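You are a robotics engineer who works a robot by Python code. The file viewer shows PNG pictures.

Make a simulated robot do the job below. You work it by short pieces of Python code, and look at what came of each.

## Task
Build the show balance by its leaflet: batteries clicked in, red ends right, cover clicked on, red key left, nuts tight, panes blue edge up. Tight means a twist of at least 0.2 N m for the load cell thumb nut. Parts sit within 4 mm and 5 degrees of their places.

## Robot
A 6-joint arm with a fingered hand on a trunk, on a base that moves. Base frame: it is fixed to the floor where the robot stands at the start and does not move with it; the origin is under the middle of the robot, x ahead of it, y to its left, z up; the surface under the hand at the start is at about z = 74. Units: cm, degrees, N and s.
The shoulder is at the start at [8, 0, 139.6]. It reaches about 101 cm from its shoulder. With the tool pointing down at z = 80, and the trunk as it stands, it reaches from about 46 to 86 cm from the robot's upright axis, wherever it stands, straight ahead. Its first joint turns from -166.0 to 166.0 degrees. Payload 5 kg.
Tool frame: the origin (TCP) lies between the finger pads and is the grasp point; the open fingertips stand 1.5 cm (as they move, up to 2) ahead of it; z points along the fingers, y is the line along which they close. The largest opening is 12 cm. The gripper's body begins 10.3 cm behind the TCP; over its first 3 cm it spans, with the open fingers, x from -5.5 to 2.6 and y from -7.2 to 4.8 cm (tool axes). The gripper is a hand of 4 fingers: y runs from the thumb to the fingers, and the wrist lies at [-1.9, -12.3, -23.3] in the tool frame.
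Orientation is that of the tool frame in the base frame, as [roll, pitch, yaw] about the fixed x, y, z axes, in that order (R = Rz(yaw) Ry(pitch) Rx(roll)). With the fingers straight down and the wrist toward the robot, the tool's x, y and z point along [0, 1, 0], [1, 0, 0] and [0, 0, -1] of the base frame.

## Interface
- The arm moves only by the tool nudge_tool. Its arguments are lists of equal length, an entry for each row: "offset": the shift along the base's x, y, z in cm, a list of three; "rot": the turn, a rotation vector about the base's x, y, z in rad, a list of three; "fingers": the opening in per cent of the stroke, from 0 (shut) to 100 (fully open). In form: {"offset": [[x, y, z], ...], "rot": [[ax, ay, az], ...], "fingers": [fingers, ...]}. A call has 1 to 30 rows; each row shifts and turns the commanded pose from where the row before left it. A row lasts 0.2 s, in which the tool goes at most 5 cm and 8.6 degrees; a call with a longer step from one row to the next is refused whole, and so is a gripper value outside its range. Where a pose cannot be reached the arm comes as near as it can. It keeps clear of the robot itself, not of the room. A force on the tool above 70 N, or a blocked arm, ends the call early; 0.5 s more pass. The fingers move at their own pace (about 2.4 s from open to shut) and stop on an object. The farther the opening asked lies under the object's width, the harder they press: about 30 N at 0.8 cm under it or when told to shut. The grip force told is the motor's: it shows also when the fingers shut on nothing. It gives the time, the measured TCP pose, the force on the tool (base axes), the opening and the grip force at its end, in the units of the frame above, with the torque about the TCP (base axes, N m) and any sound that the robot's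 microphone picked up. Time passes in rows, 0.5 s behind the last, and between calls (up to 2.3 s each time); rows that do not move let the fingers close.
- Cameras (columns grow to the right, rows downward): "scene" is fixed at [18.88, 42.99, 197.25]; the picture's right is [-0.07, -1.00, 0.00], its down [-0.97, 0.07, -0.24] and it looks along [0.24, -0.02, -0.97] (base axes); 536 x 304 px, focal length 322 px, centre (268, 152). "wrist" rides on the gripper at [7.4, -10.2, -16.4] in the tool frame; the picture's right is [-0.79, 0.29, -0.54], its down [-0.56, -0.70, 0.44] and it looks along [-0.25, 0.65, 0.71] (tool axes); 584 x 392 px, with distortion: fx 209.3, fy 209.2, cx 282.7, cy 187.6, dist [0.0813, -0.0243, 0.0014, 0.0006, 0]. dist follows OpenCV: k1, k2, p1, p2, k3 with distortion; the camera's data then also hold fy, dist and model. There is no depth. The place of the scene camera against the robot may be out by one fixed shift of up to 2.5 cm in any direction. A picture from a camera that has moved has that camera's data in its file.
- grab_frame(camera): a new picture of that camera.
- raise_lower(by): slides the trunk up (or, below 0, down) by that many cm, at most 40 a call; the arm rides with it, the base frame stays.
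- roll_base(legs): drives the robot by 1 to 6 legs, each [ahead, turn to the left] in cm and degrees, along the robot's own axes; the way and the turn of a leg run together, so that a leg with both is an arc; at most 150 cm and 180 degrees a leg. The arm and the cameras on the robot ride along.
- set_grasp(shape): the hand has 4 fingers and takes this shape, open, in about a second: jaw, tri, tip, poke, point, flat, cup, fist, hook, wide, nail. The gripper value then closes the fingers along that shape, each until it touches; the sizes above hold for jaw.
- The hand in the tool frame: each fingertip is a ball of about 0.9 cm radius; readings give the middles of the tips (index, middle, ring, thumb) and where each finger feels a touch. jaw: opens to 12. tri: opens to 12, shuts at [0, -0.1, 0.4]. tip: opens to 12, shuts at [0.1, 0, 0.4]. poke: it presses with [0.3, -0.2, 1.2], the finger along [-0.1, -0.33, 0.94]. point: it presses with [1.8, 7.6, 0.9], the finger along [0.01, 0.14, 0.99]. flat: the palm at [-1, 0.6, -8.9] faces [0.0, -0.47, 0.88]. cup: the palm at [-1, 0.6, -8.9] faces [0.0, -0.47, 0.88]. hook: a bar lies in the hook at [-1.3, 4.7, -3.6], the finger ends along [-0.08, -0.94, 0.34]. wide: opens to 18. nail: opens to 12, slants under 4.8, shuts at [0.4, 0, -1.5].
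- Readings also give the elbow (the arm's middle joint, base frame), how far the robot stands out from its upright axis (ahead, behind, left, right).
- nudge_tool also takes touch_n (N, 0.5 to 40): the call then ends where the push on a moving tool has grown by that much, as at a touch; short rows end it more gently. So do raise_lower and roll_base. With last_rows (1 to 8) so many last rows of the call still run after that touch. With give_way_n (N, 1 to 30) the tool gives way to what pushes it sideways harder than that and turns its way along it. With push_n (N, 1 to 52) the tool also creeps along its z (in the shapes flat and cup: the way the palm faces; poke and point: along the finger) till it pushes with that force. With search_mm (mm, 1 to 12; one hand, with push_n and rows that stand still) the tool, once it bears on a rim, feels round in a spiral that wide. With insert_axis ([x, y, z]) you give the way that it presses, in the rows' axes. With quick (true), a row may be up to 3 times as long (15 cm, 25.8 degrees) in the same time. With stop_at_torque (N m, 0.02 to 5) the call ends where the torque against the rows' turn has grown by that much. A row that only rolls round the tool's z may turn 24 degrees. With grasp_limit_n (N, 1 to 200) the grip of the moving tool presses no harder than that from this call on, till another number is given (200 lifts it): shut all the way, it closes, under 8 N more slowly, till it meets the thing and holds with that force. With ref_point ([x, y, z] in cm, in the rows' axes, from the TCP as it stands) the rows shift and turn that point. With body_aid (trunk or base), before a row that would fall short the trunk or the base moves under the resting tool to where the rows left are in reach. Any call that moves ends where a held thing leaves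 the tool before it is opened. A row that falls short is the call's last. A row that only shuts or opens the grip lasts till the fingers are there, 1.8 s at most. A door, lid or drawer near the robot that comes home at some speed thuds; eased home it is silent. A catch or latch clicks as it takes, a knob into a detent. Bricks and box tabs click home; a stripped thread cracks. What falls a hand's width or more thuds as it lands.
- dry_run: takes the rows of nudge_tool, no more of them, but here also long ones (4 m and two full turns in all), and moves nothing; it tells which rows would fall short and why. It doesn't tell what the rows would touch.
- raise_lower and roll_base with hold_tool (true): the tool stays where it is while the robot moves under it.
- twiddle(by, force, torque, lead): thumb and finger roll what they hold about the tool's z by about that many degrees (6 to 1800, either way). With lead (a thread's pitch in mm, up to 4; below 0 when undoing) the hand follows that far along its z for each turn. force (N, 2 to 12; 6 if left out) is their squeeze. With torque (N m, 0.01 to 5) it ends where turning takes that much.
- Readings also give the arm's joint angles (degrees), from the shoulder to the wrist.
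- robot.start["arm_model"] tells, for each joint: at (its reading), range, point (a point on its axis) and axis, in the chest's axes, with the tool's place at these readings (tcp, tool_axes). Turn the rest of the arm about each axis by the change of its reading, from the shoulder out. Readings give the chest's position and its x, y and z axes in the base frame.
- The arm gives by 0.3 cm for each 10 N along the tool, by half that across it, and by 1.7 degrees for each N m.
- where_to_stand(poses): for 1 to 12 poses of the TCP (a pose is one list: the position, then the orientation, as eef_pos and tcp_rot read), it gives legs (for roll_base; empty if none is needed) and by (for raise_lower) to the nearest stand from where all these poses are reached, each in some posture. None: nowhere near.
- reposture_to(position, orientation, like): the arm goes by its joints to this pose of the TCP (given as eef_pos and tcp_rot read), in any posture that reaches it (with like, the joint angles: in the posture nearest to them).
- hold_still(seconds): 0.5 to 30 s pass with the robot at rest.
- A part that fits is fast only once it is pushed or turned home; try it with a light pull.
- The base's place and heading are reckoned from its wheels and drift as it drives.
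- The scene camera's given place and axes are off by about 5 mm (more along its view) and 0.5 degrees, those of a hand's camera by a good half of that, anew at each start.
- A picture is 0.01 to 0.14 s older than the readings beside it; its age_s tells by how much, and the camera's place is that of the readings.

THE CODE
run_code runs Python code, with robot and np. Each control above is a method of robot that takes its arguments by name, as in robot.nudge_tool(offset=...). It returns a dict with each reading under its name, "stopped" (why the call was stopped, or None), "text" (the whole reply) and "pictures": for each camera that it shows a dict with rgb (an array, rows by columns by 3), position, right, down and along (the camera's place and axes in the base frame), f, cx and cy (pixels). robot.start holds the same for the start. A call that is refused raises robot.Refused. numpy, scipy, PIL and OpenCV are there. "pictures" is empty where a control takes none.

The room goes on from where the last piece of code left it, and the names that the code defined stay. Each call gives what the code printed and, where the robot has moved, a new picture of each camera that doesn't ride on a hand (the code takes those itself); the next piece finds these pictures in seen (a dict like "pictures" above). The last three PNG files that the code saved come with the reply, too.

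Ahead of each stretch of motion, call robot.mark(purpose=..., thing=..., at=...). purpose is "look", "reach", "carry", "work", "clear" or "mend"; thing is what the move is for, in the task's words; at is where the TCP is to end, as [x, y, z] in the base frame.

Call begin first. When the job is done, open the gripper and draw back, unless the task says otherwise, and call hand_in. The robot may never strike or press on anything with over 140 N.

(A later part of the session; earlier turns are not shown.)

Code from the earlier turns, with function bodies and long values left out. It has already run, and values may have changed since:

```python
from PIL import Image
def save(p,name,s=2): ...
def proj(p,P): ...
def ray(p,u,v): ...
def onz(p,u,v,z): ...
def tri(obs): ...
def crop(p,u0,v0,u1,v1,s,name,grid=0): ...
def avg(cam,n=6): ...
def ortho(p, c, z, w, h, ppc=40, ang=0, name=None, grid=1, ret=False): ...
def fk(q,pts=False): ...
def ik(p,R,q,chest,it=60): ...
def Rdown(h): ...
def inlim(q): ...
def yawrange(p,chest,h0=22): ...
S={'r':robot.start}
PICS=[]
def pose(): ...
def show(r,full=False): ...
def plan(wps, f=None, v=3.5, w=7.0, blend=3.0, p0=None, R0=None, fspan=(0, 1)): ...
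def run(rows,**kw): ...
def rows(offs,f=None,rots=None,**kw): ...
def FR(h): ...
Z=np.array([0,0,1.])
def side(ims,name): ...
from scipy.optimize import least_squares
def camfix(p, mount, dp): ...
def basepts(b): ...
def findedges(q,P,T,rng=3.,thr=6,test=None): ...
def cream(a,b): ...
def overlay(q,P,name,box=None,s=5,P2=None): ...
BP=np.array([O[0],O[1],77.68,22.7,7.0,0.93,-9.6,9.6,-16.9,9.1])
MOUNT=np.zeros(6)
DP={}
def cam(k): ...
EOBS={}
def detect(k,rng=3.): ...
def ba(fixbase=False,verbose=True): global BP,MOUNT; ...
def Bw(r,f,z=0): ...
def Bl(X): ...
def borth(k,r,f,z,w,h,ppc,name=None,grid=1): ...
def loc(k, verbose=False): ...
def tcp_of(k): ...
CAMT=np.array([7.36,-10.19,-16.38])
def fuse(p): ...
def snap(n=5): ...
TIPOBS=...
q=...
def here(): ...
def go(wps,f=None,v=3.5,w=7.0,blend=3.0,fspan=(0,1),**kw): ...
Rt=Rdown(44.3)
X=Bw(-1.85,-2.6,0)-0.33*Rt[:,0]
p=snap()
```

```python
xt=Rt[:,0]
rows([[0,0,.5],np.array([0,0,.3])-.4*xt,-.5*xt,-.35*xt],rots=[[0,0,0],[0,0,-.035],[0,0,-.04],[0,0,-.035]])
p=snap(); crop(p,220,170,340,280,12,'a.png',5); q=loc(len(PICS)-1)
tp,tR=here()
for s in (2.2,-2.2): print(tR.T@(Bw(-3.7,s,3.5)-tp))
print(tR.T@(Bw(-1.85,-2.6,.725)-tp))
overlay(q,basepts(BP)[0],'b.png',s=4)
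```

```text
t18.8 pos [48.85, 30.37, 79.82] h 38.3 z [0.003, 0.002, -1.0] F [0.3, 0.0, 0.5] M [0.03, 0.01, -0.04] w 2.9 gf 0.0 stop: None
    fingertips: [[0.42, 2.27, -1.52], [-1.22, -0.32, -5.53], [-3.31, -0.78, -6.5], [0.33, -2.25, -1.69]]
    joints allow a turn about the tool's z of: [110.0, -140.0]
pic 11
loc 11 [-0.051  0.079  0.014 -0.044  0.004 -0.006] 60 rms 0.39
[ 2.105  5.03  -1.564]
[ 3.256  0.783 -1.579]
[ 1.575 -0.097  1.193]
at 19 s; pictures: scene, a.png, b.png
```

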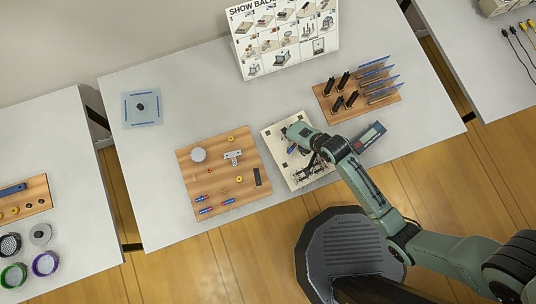

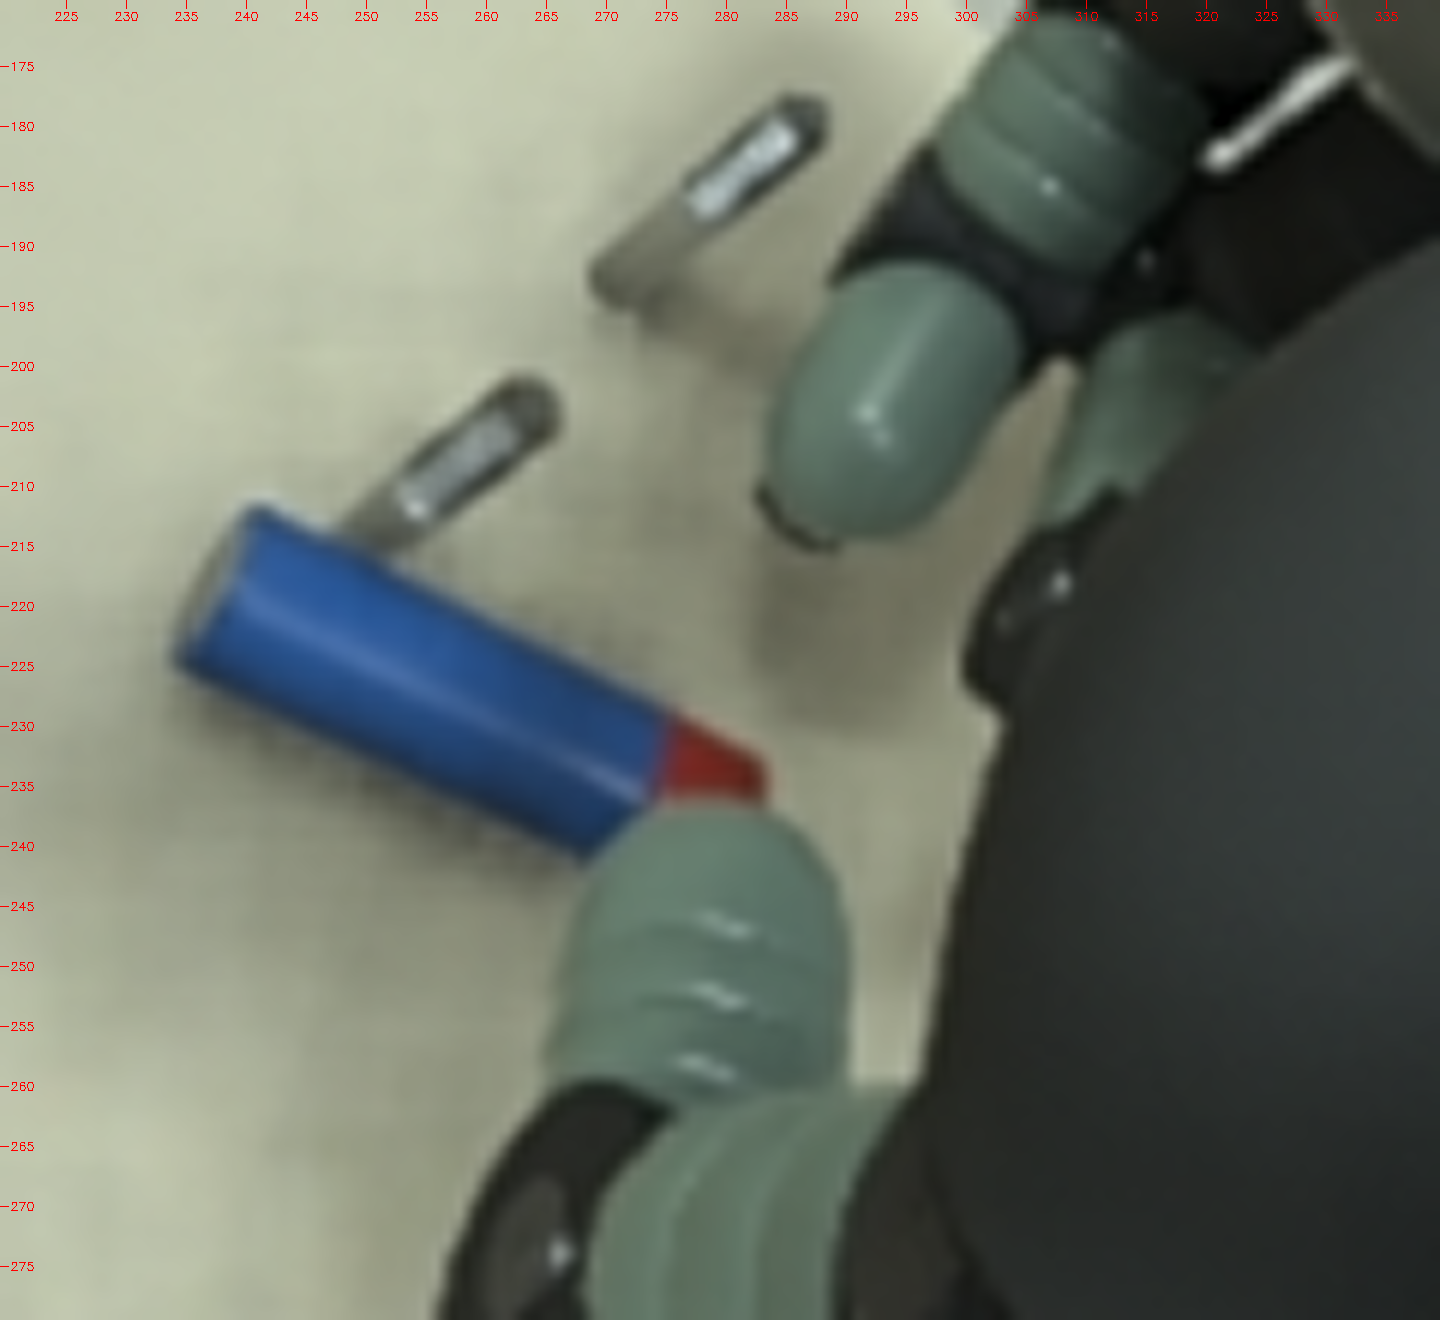

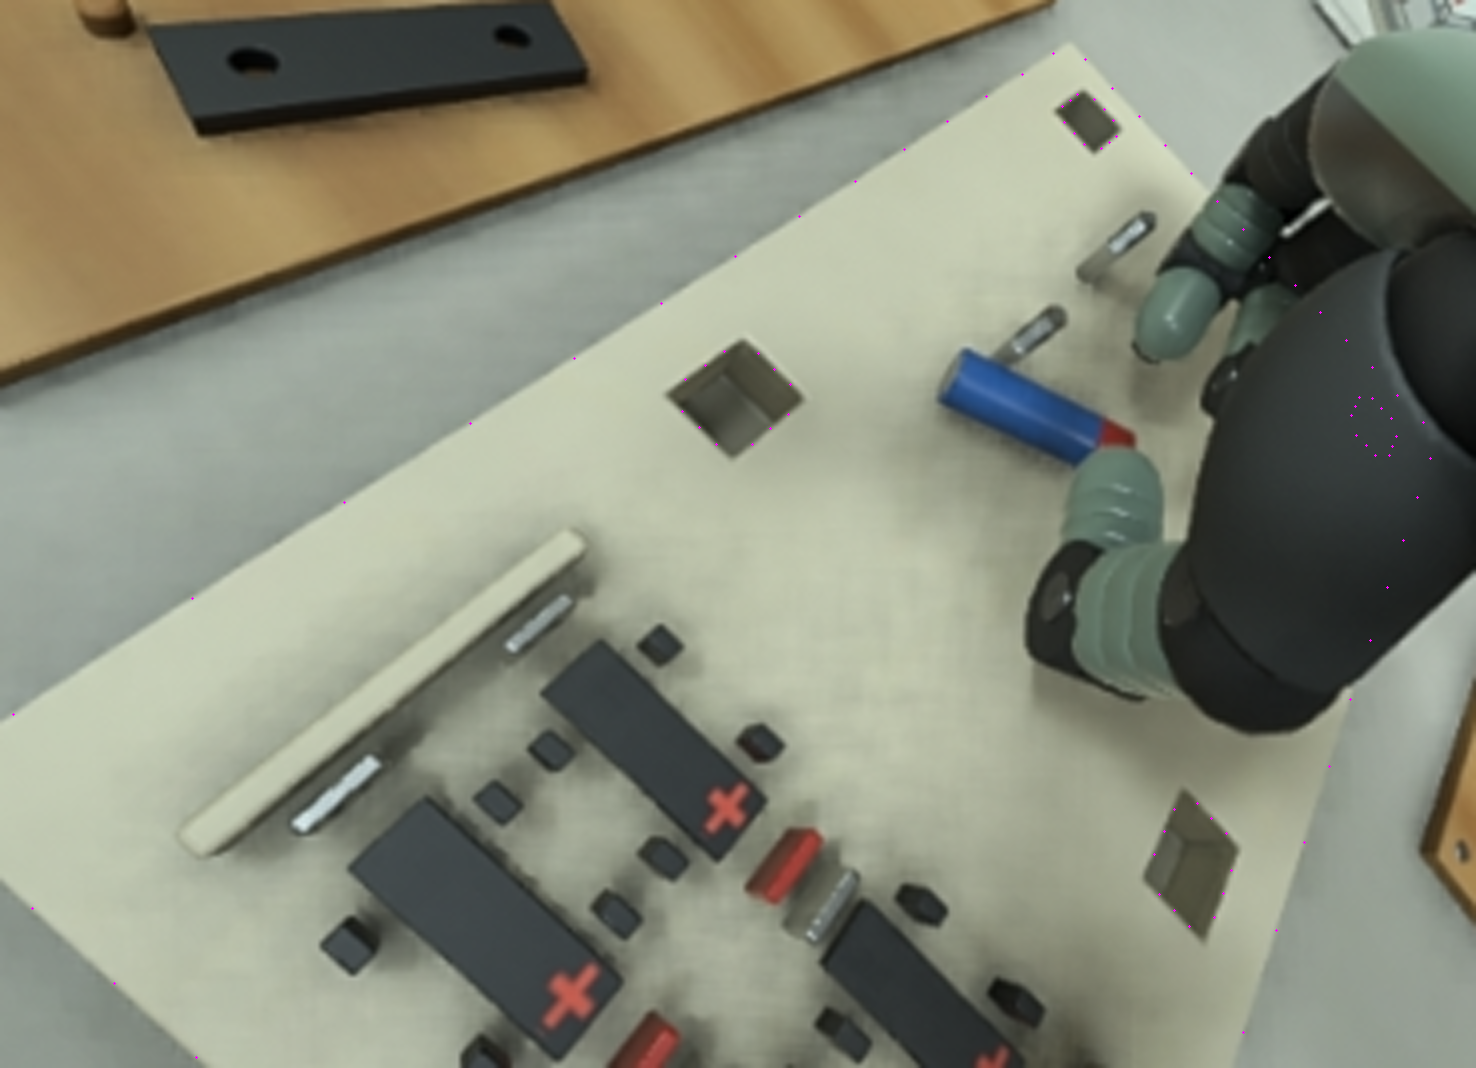

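```python
r=rows([[0,0,-.5]]*3+[[0,0,-.25]]*6,touch_n=2.5)
p=snap(); crop(p,220,170,340,280,12,'a.png',5)
```

```text
t21.1 pos [48.79, 30.48, 77.25] h 38.5 z [0.001, 0.001, -1.0] F [0.7, -0.2, 0.3] M [-0.02, 0.0, 0.0] w 2.37 gf 12.6 stop: stopped in row 9: the force on the tool changed by as much as was asked; the commanded pose now lies on the row's line, as far along as the tool got
    fingertips: [[0.46, 1.86, -1.69], [-1.17, -0.53, -5.76], [-3.31, -0.86, -6.79], [0.31, -2.07, -1.82]]
    joints allow a turn about the tool's z of: [170.0, -170.0]
    stopped in row 9: the force on the tool changed by as much as was asked; the commanded pose now lies on the row's line, as far along as the tool got
pic 12
at 21 s; pictures: scene, a.png
```

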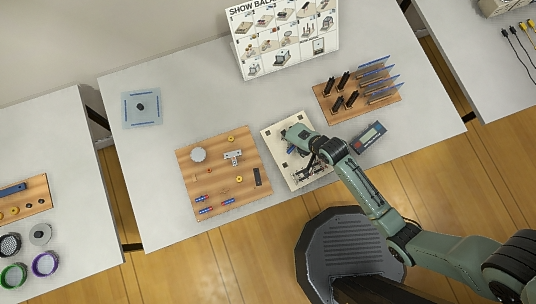

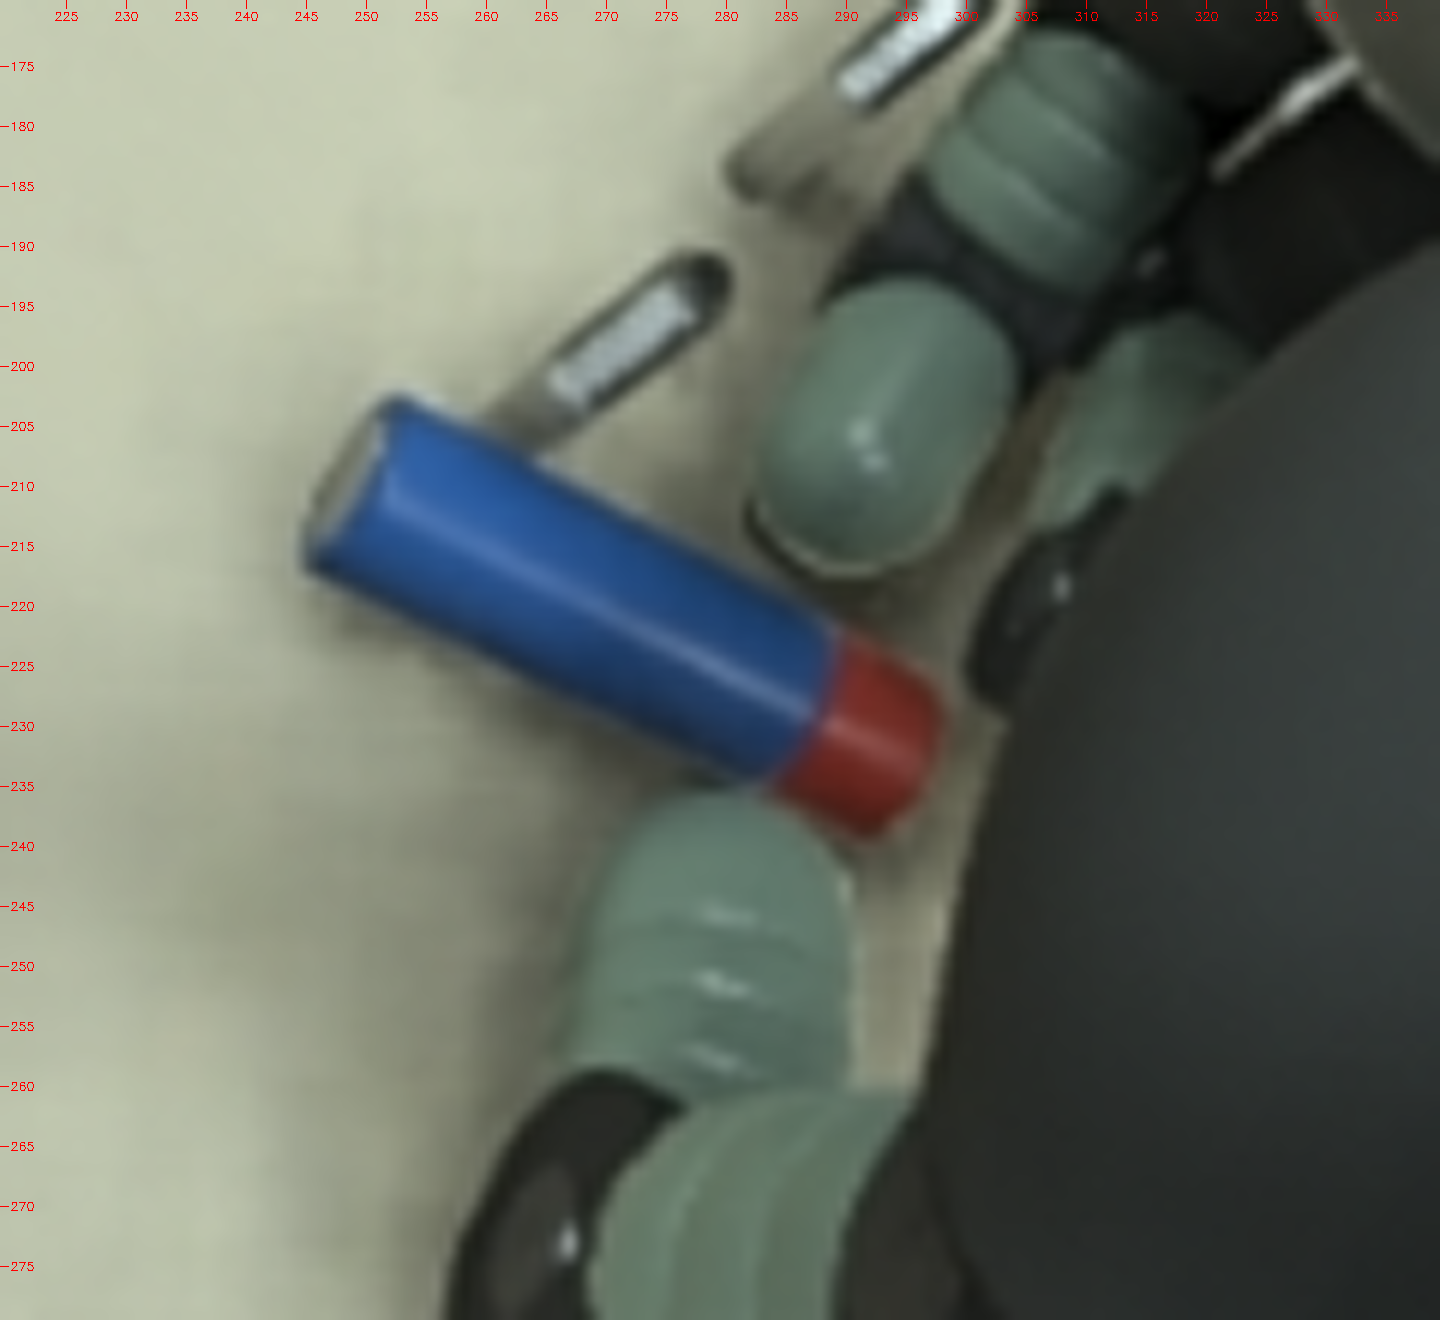

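```python
r=rows([[0,0,0]]*4,f=0,grasp_limit_n=5,push_n=3)
r=rows([[0,0,.4],[0,0,.8],[0,0,.8],[0,0,.8],[0,0,.8],[0,0,.6]],f=0)
p=snap(); crop(p,220,170,340,280,12,'a.png',5)
```

```text
t23.1 pos [48.78, 30.45, 77.21] h 38.4 z [0.003, 0.005, -1.0] F [1.1, -0.7, 3.5] M [0.01, -0.03, -0.02] w 1.09 gf 4.9 stop: None
    mean force: [0.33, 0.12, 2.81]
    fingertips: [[0.5, 1.32, -1.59], [-1.13, -0.31, -6.76], [-3.27, -0.57, -7.67], [0.29, -1.53, -1.64]]
    touch: [[0.65, 0.9, -1.16], -, -, [0.4, -0.79, -1.48]]
    joints allow a turn about the tool's z of: [170.0, -170.0]
t24.6 pos [48.67, 30.47, 81.5] h 38.4 z [0.004, 0.001, -1.0] F [1.0, 0.2, 0.4] M [0.02, -0.02, 0.0] w 1.07 gf 5.7 stop: None
    fingertips: [[0.46, 1.24, -1.49], [-1.13, -0.31, -6.76], [-3.27, -0.57, -7.67], [0.29, -1.53, -1.64]]
    touch: [[0.34, 0.6, -1.61], -, -, [0.31, -0.76, -1.52]]
    joints allow a turn about the tool's z of: [110.0, -120.0]
pic 13
at 25 s; pictures: scene, a.png
```

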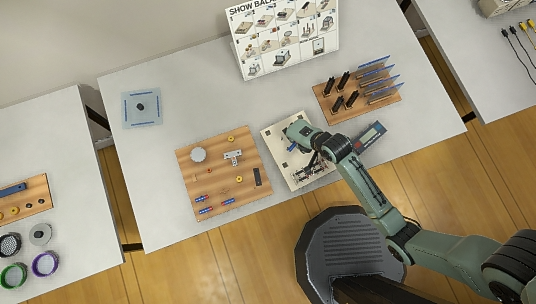

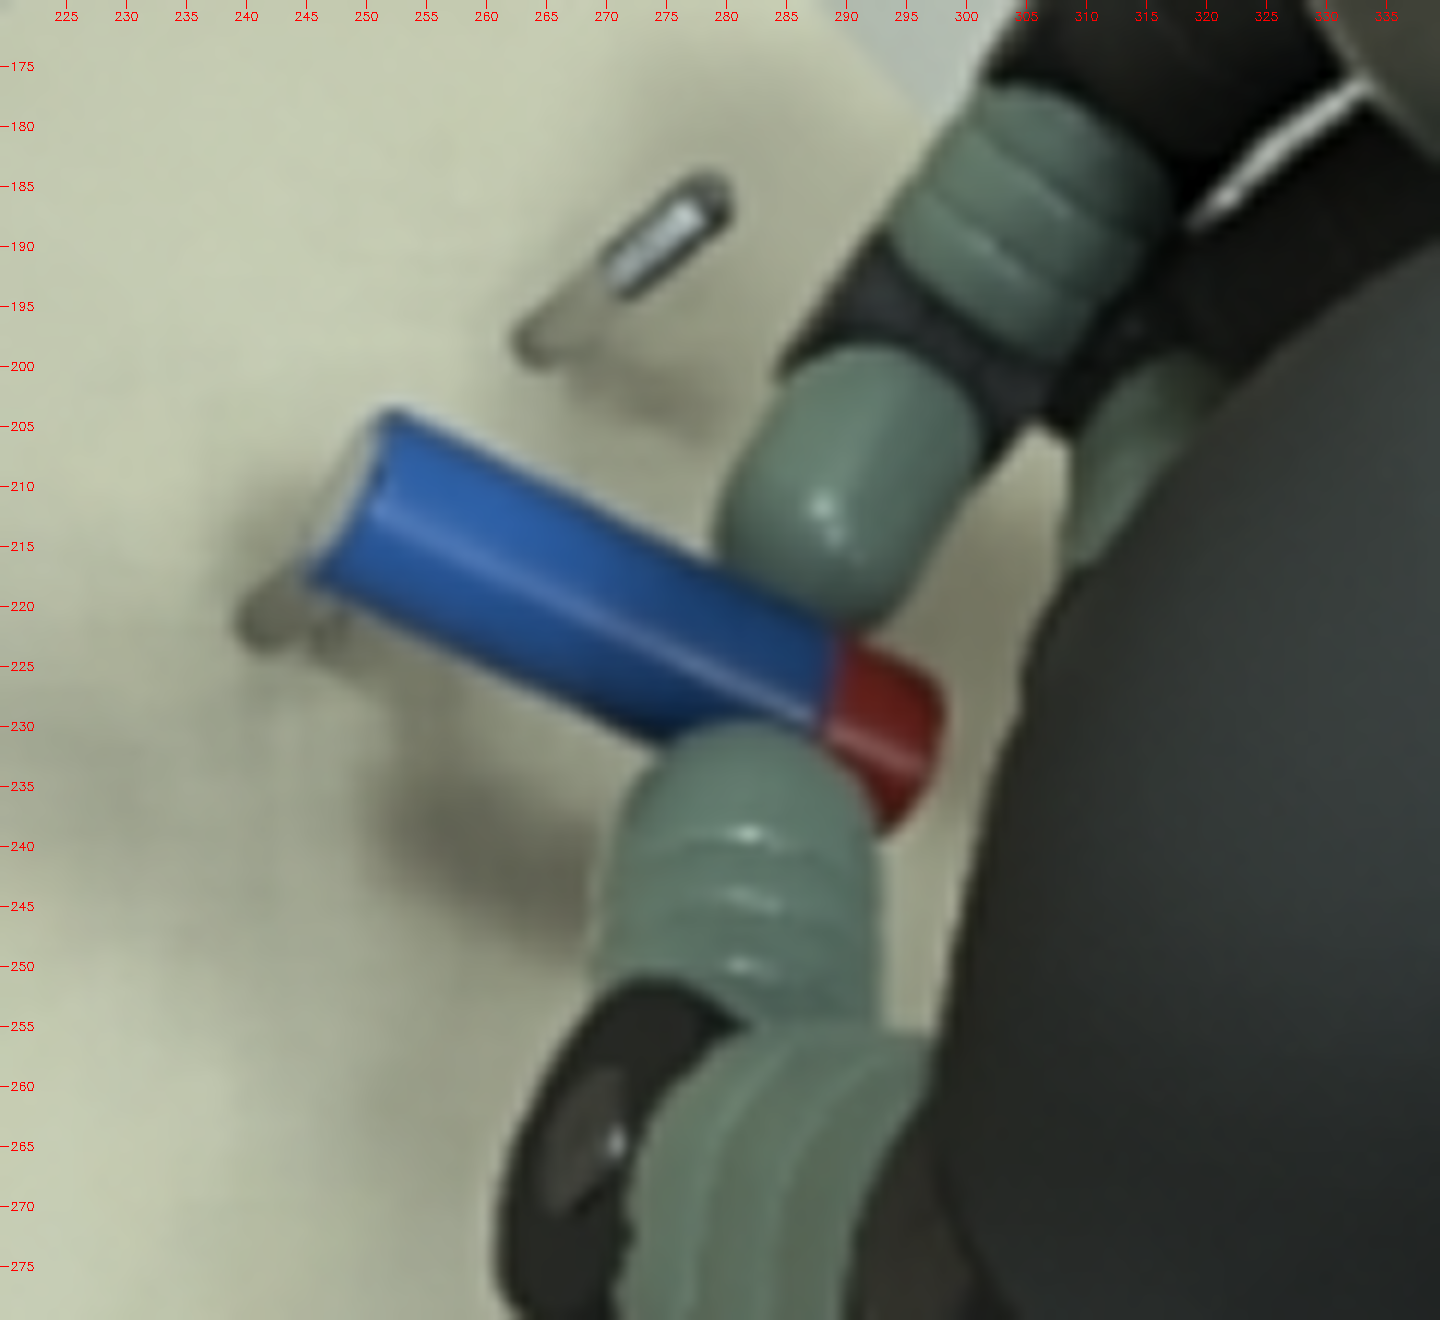

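```python
def toolcam(p):
    # camera in a frame tied to the tool: X=tool y (ahead), Y=tool x (left), Z=-tool z (up)
    q=camfix(p,MOUNT,np.zeros(6)); M=np.array([[0,1,0],[1,0,0],[0,0,-1.]])@q['tR'].T
    q=dict(q); q['position']=M@(q['position']-q['tp'])
    for k in ('right','down','along'): q[k]=M@q[k]
    return q
def torth(p,zup,w=8,h=6,ppc=100,name=None,c=(0,0)): return ortho(toolcam(p),c,zup,w,h,ppc,0,name,.5)
side([torth(PICS[12],1.4),torth(PICS[13],1.4)],'a.png')
loc(12);loc(13);ba()
```

```text
loc 12 [ 0.036  0.007  0.034 -0.028 -0.002  0.002] 57 rms 0.38
loc 13 [ 0.026 -0.049 -0.051 -0.022 -0.015 -0.038] 60 rms 0.36
BP [ 50.835  30.834  77.896  23.153   6.993   0.941  -9.498   9.467 -16.947
   9.033] 
 sd [0.106 0.054 0.137 0.154 0.021 0.004 0.028 0.031 0.049 0.032] 
MOUNT [-0.009  0.082 -0.236  0.08  -0.223 -0.18 ] 
 sd [0.087 0.096 0.143 0.058 0.076 0.151] rms 0.34599471430113143
0 [ 0.033  0.035 -0.039  0.016 -0.026 -0.016] 74
3 [ 0.012  0.003 -0.008  0.01   0.007  0.043] 36
7 [-0.022 -0.049  0.059  0.029 -0.019 -0.014] 67
9 [-0.031  0.002 -0.016 -0.031  0.033  0.013] 62
11 [-0.053  0.07   0.017 -0.032  0.001  0.003] 60
12 [ 0.038 -0.003  0.034 -0.014 -0.008  0.008] 57
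13 [ 0.023 -0.057 -0.047 -0.011 -0.018 -0.027] 60
at 25 s; pictures: a.png
```

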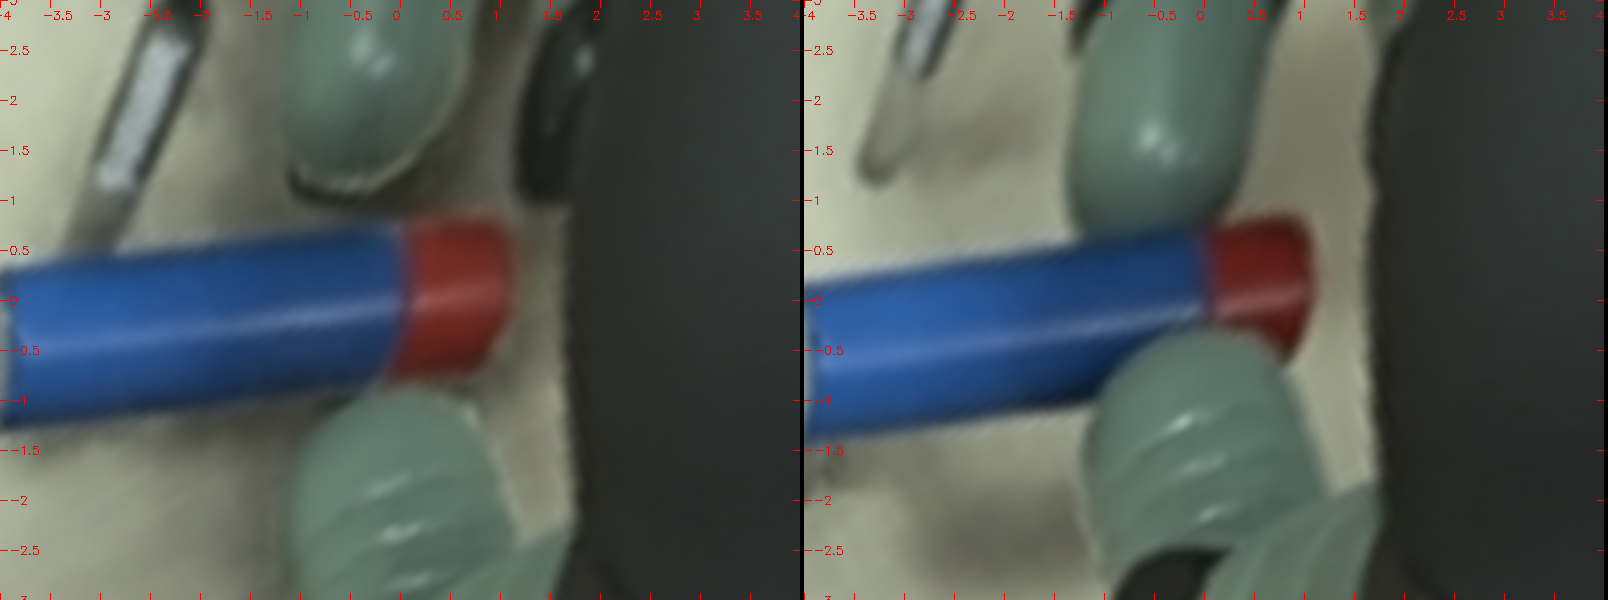

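```python
def tcp_for(X,h,r,f,up): F,R=FR(h); return np.array(X)-r*R-f*F-up*Z
h=BP[3]-7.3; T=tcp_for(Bw(3.2,-11.85,3.0),h,-1.62,-0.3,1.4)
robot.mark(purpose='carry',thing='battery',at=(T-[0,0,1.1]).tolist())
go([(T+[0,0,1.6],Rdown(h)),(T,None)],v=2.0,w=4,blend=1.2)
p=snap(); k=len(PICS)-1; q=loc(k)
side([torth(p,1.4,c=(0,1)),borth(k,3.2,-11.85,3.0,8,6,100,grid=.5)],'a.png'); crop(p,190,170,340,300,10,'b.png',5)
```

```text
t26.6 pos [41.87, 21.78, 79.55] h 16.0 z [0.002, -0.001, -1.0] F [0.1, -0.2, 0.3] M [-0.02, -0.04, -0.02] w 1.07 gf 5.0 stop: None
    fingertips: [[0.46, 1.24, -1.49], [-1.13, -0.31, -6.76], [-3.27, -0.57, -7.67], [0.29, -1.53, -1.64]]
    touch: [[0.38, 0.57, -1.49], -, -, [0.45, -0.86, -1.47]]
    joints allow a turn about the tool's z of: [80.0, -120.0]
pic 14
loc 14 [-0.012  0.096  0.081  0.045 -0.015 -0.011] 80 rms 0.35
at 27 s; pictures: scene, a.png, b.png
```

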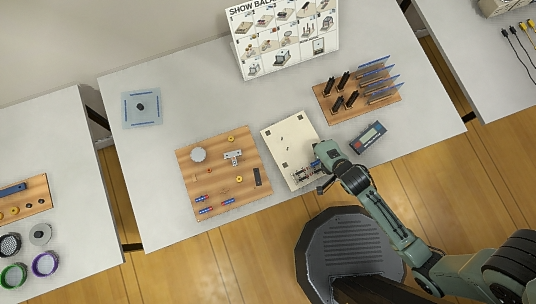

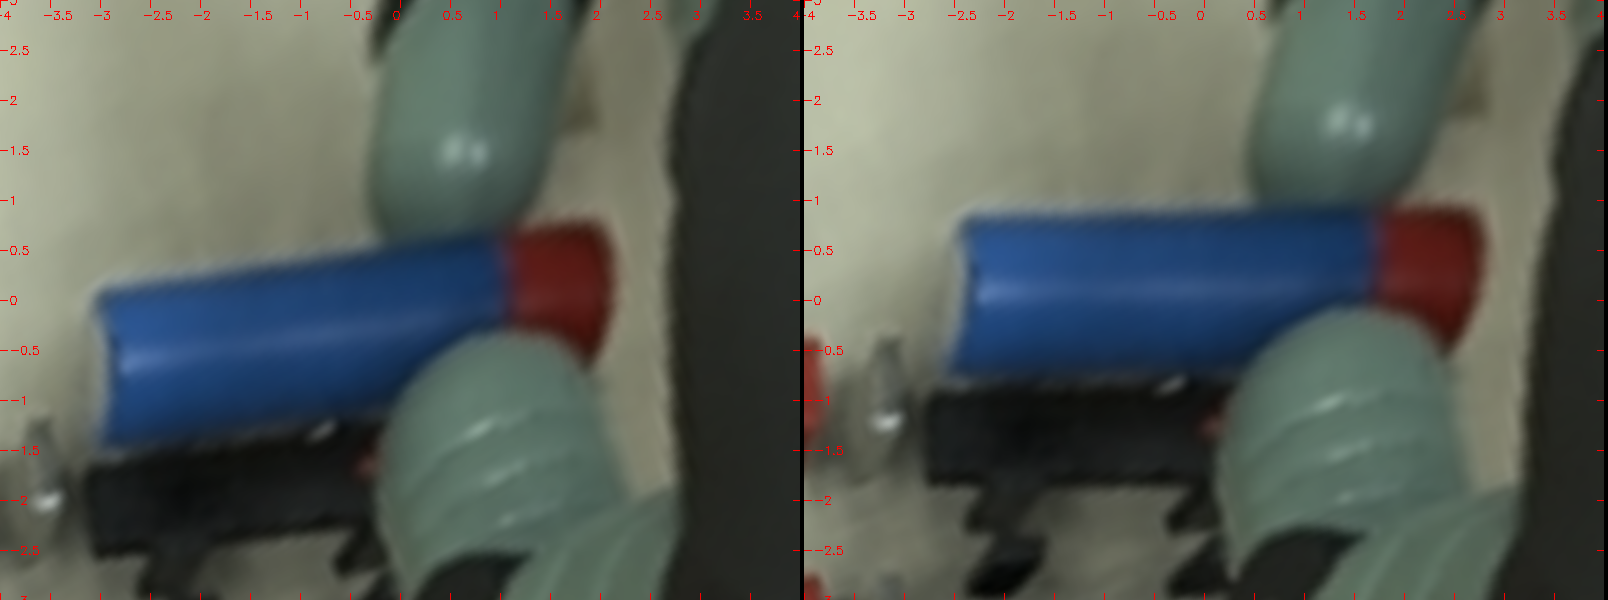

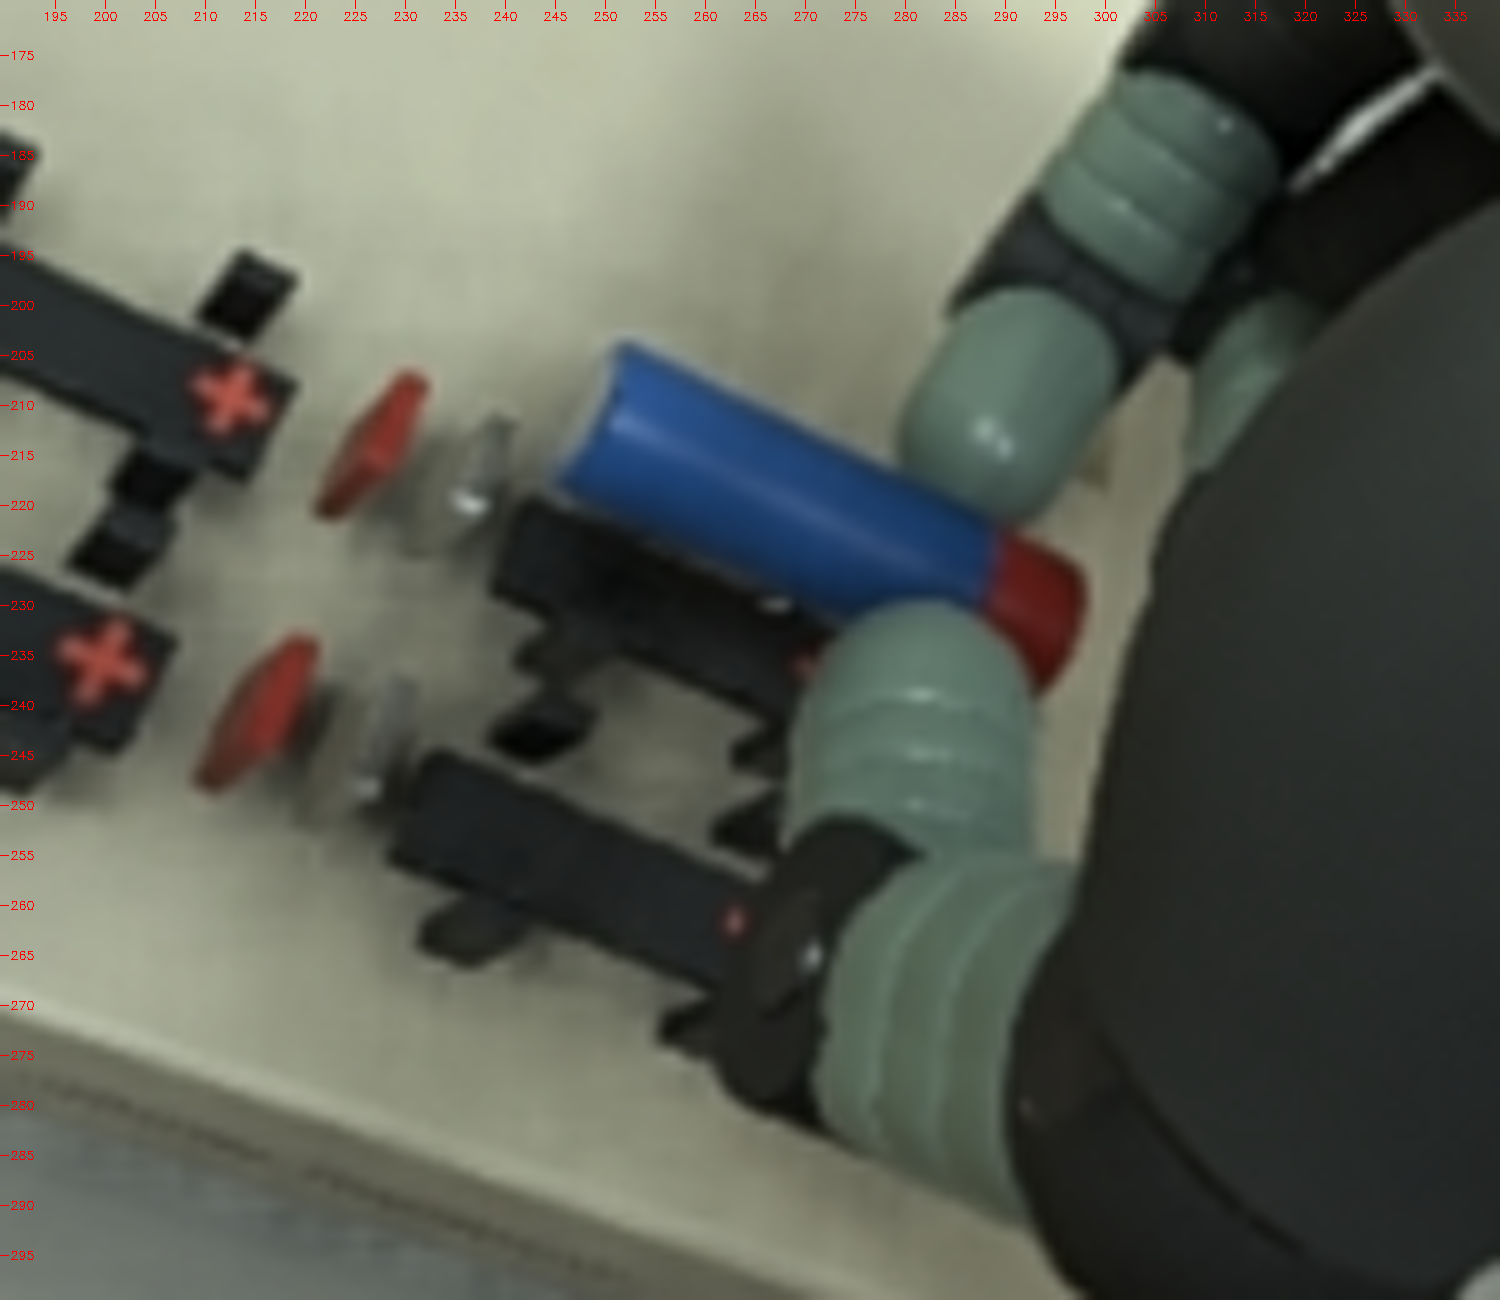

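```python
r=rows([[0,0,-.3]]*2+[[0,0,-.2]]*8,touch_n=2.5)
p=snap(); k=len(PICS)-1; q=loc(k); z=Bl(here()[0])[2]+1.4; print('axis height',z)
side([torth(p,1.4,c=(0,1)),borth(k,3.2,-11.85,z,8,6,100,grid=.5)],'a.png'); crop(p,190,170,340,300,10,'b.png',5)
```

```text
t28.2 pos [41.8, 21.87, 78.63] h 16.0 z [0.002, -0.001, -1.0] F [-1.0, 0.0, 1.6] M [-0.02, -0.03, 0.03] w 1.04 gf 4.7 stop: stopped in row 6: the force on the tool changed by as much as was asked; the commanded pose now lies on the row's line, as far along as the tool got
    fingertips: [[0.52, 1.28, -1.52], [-1.13, -0.31, -6.76], [-3.27, -0.57, -7.67], [0.29, -1.53, -1.64]]
    touch: [[0.4, 0.62, -1.49], -, -, [0.28, -0.77, -1.52]]
    joints allow a turn about the tool's z of: [80.0, -120.0]
    stopped in row 6: the force on the tool changed by as much as was asked; the commanded pose now lies on the row's line, as far along as the tool got
pic 15
loc 15 [ 0.056  0.054 -0.03  -0.025  0.027 -0.04 ] 79 rms 0.33
axis height 2.118801890078879
at 28 s; pictures: scene, a.png, b.png
```

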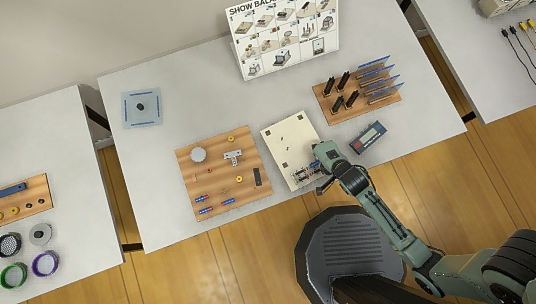

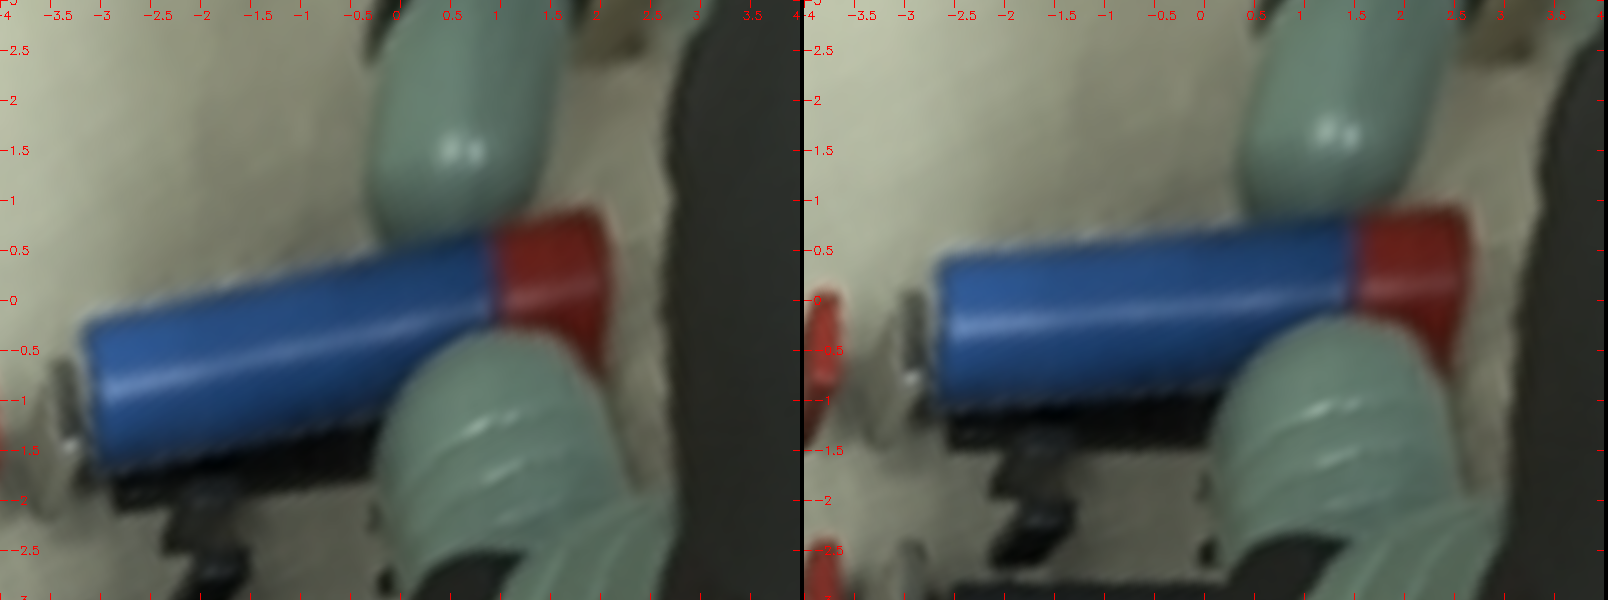

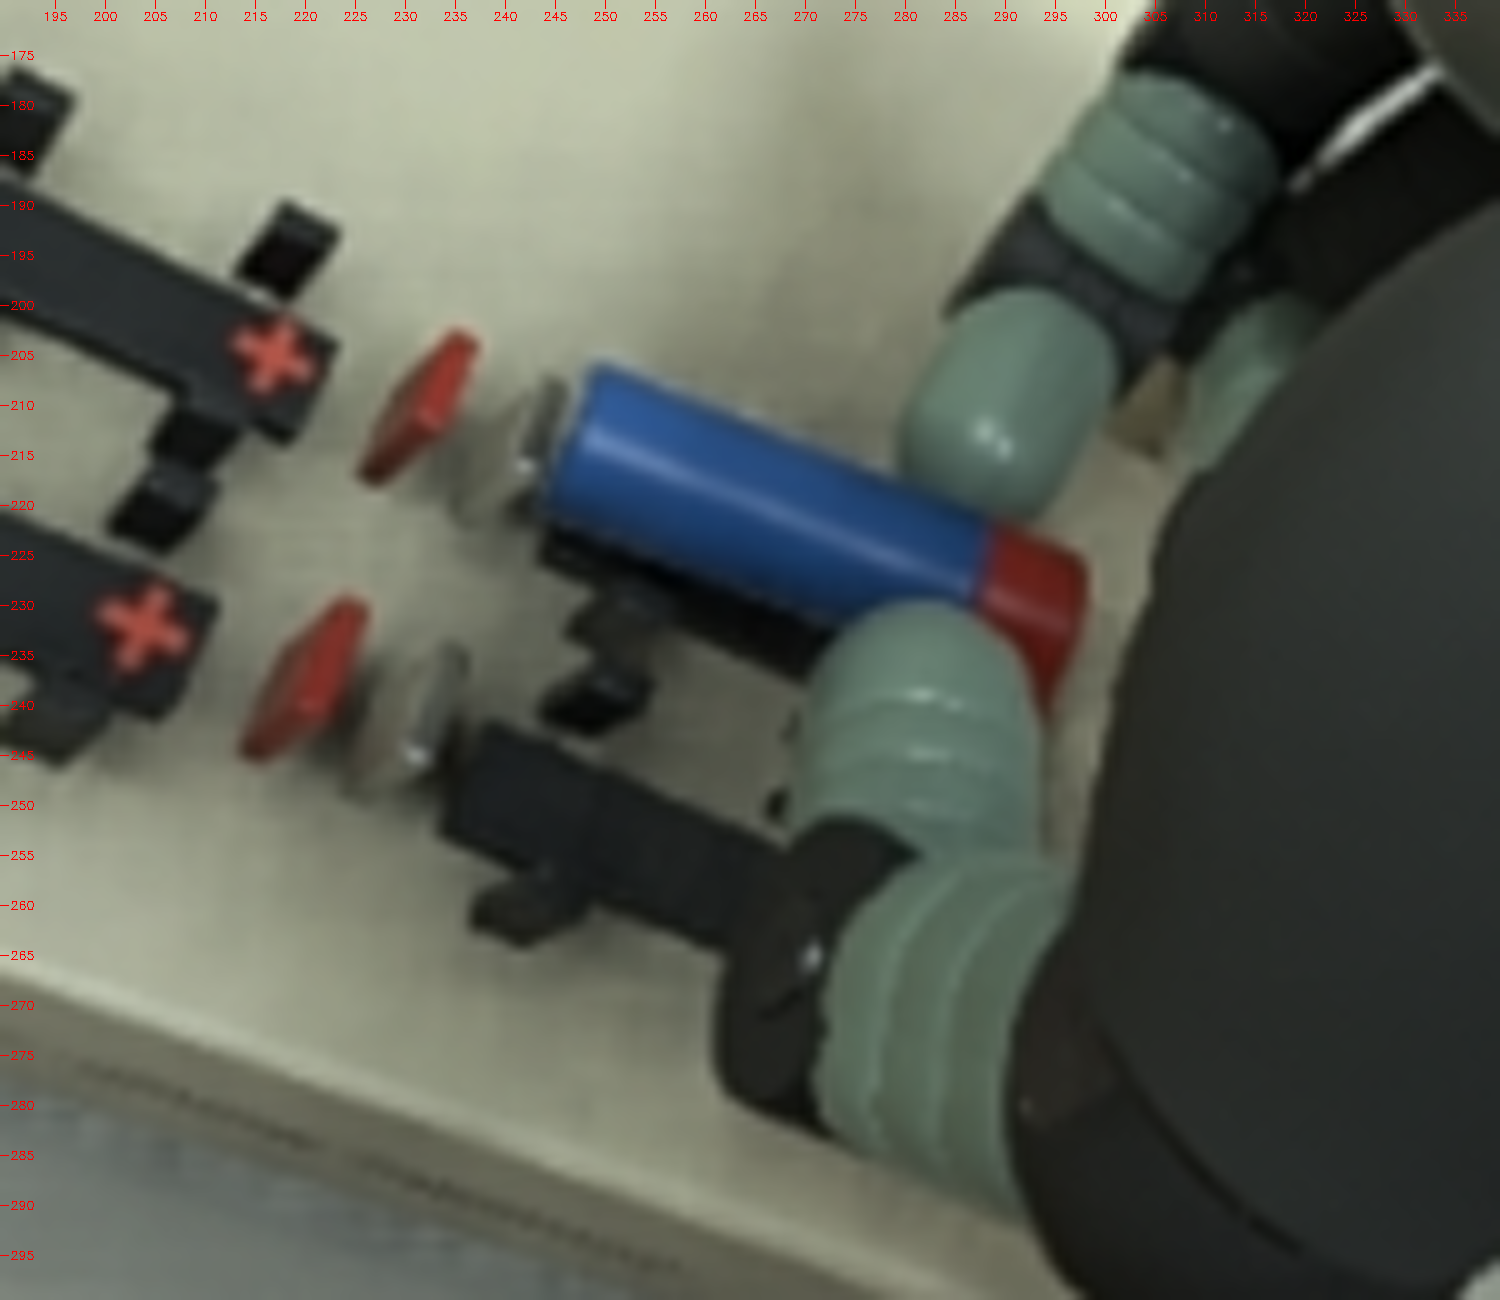

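```python
for k in (7,11,13,15): print(k,Bl(cam(k)['position']))
ims=[np.hstack([borth(k,0,-14.45,z,3.5,2.5,125,grid=.5) for k in (7,11,13,15)]) for z in (0,0.7,1.4)]
Image.fromarray(np.vstack(ims)).save('a.png')
ims=[np.hstack([borth(k,-6.4,-14.45,z,3.5,2.5,125,grid=.5) for k in (7,11,13,15)]) for z in (0,0.7,1.4)]
Image.fromarray(np.vstack(ims)).save('b.png')
```

```text
7 [ -6.797 -21.084  23.337]
11 [ -4.805 -13.829  18.499]
13 [ -4.844 -13.859  20.054]
15 [ -3.869 -20.839  17.307]
at 28 s; pictures: a.png, b.png
```

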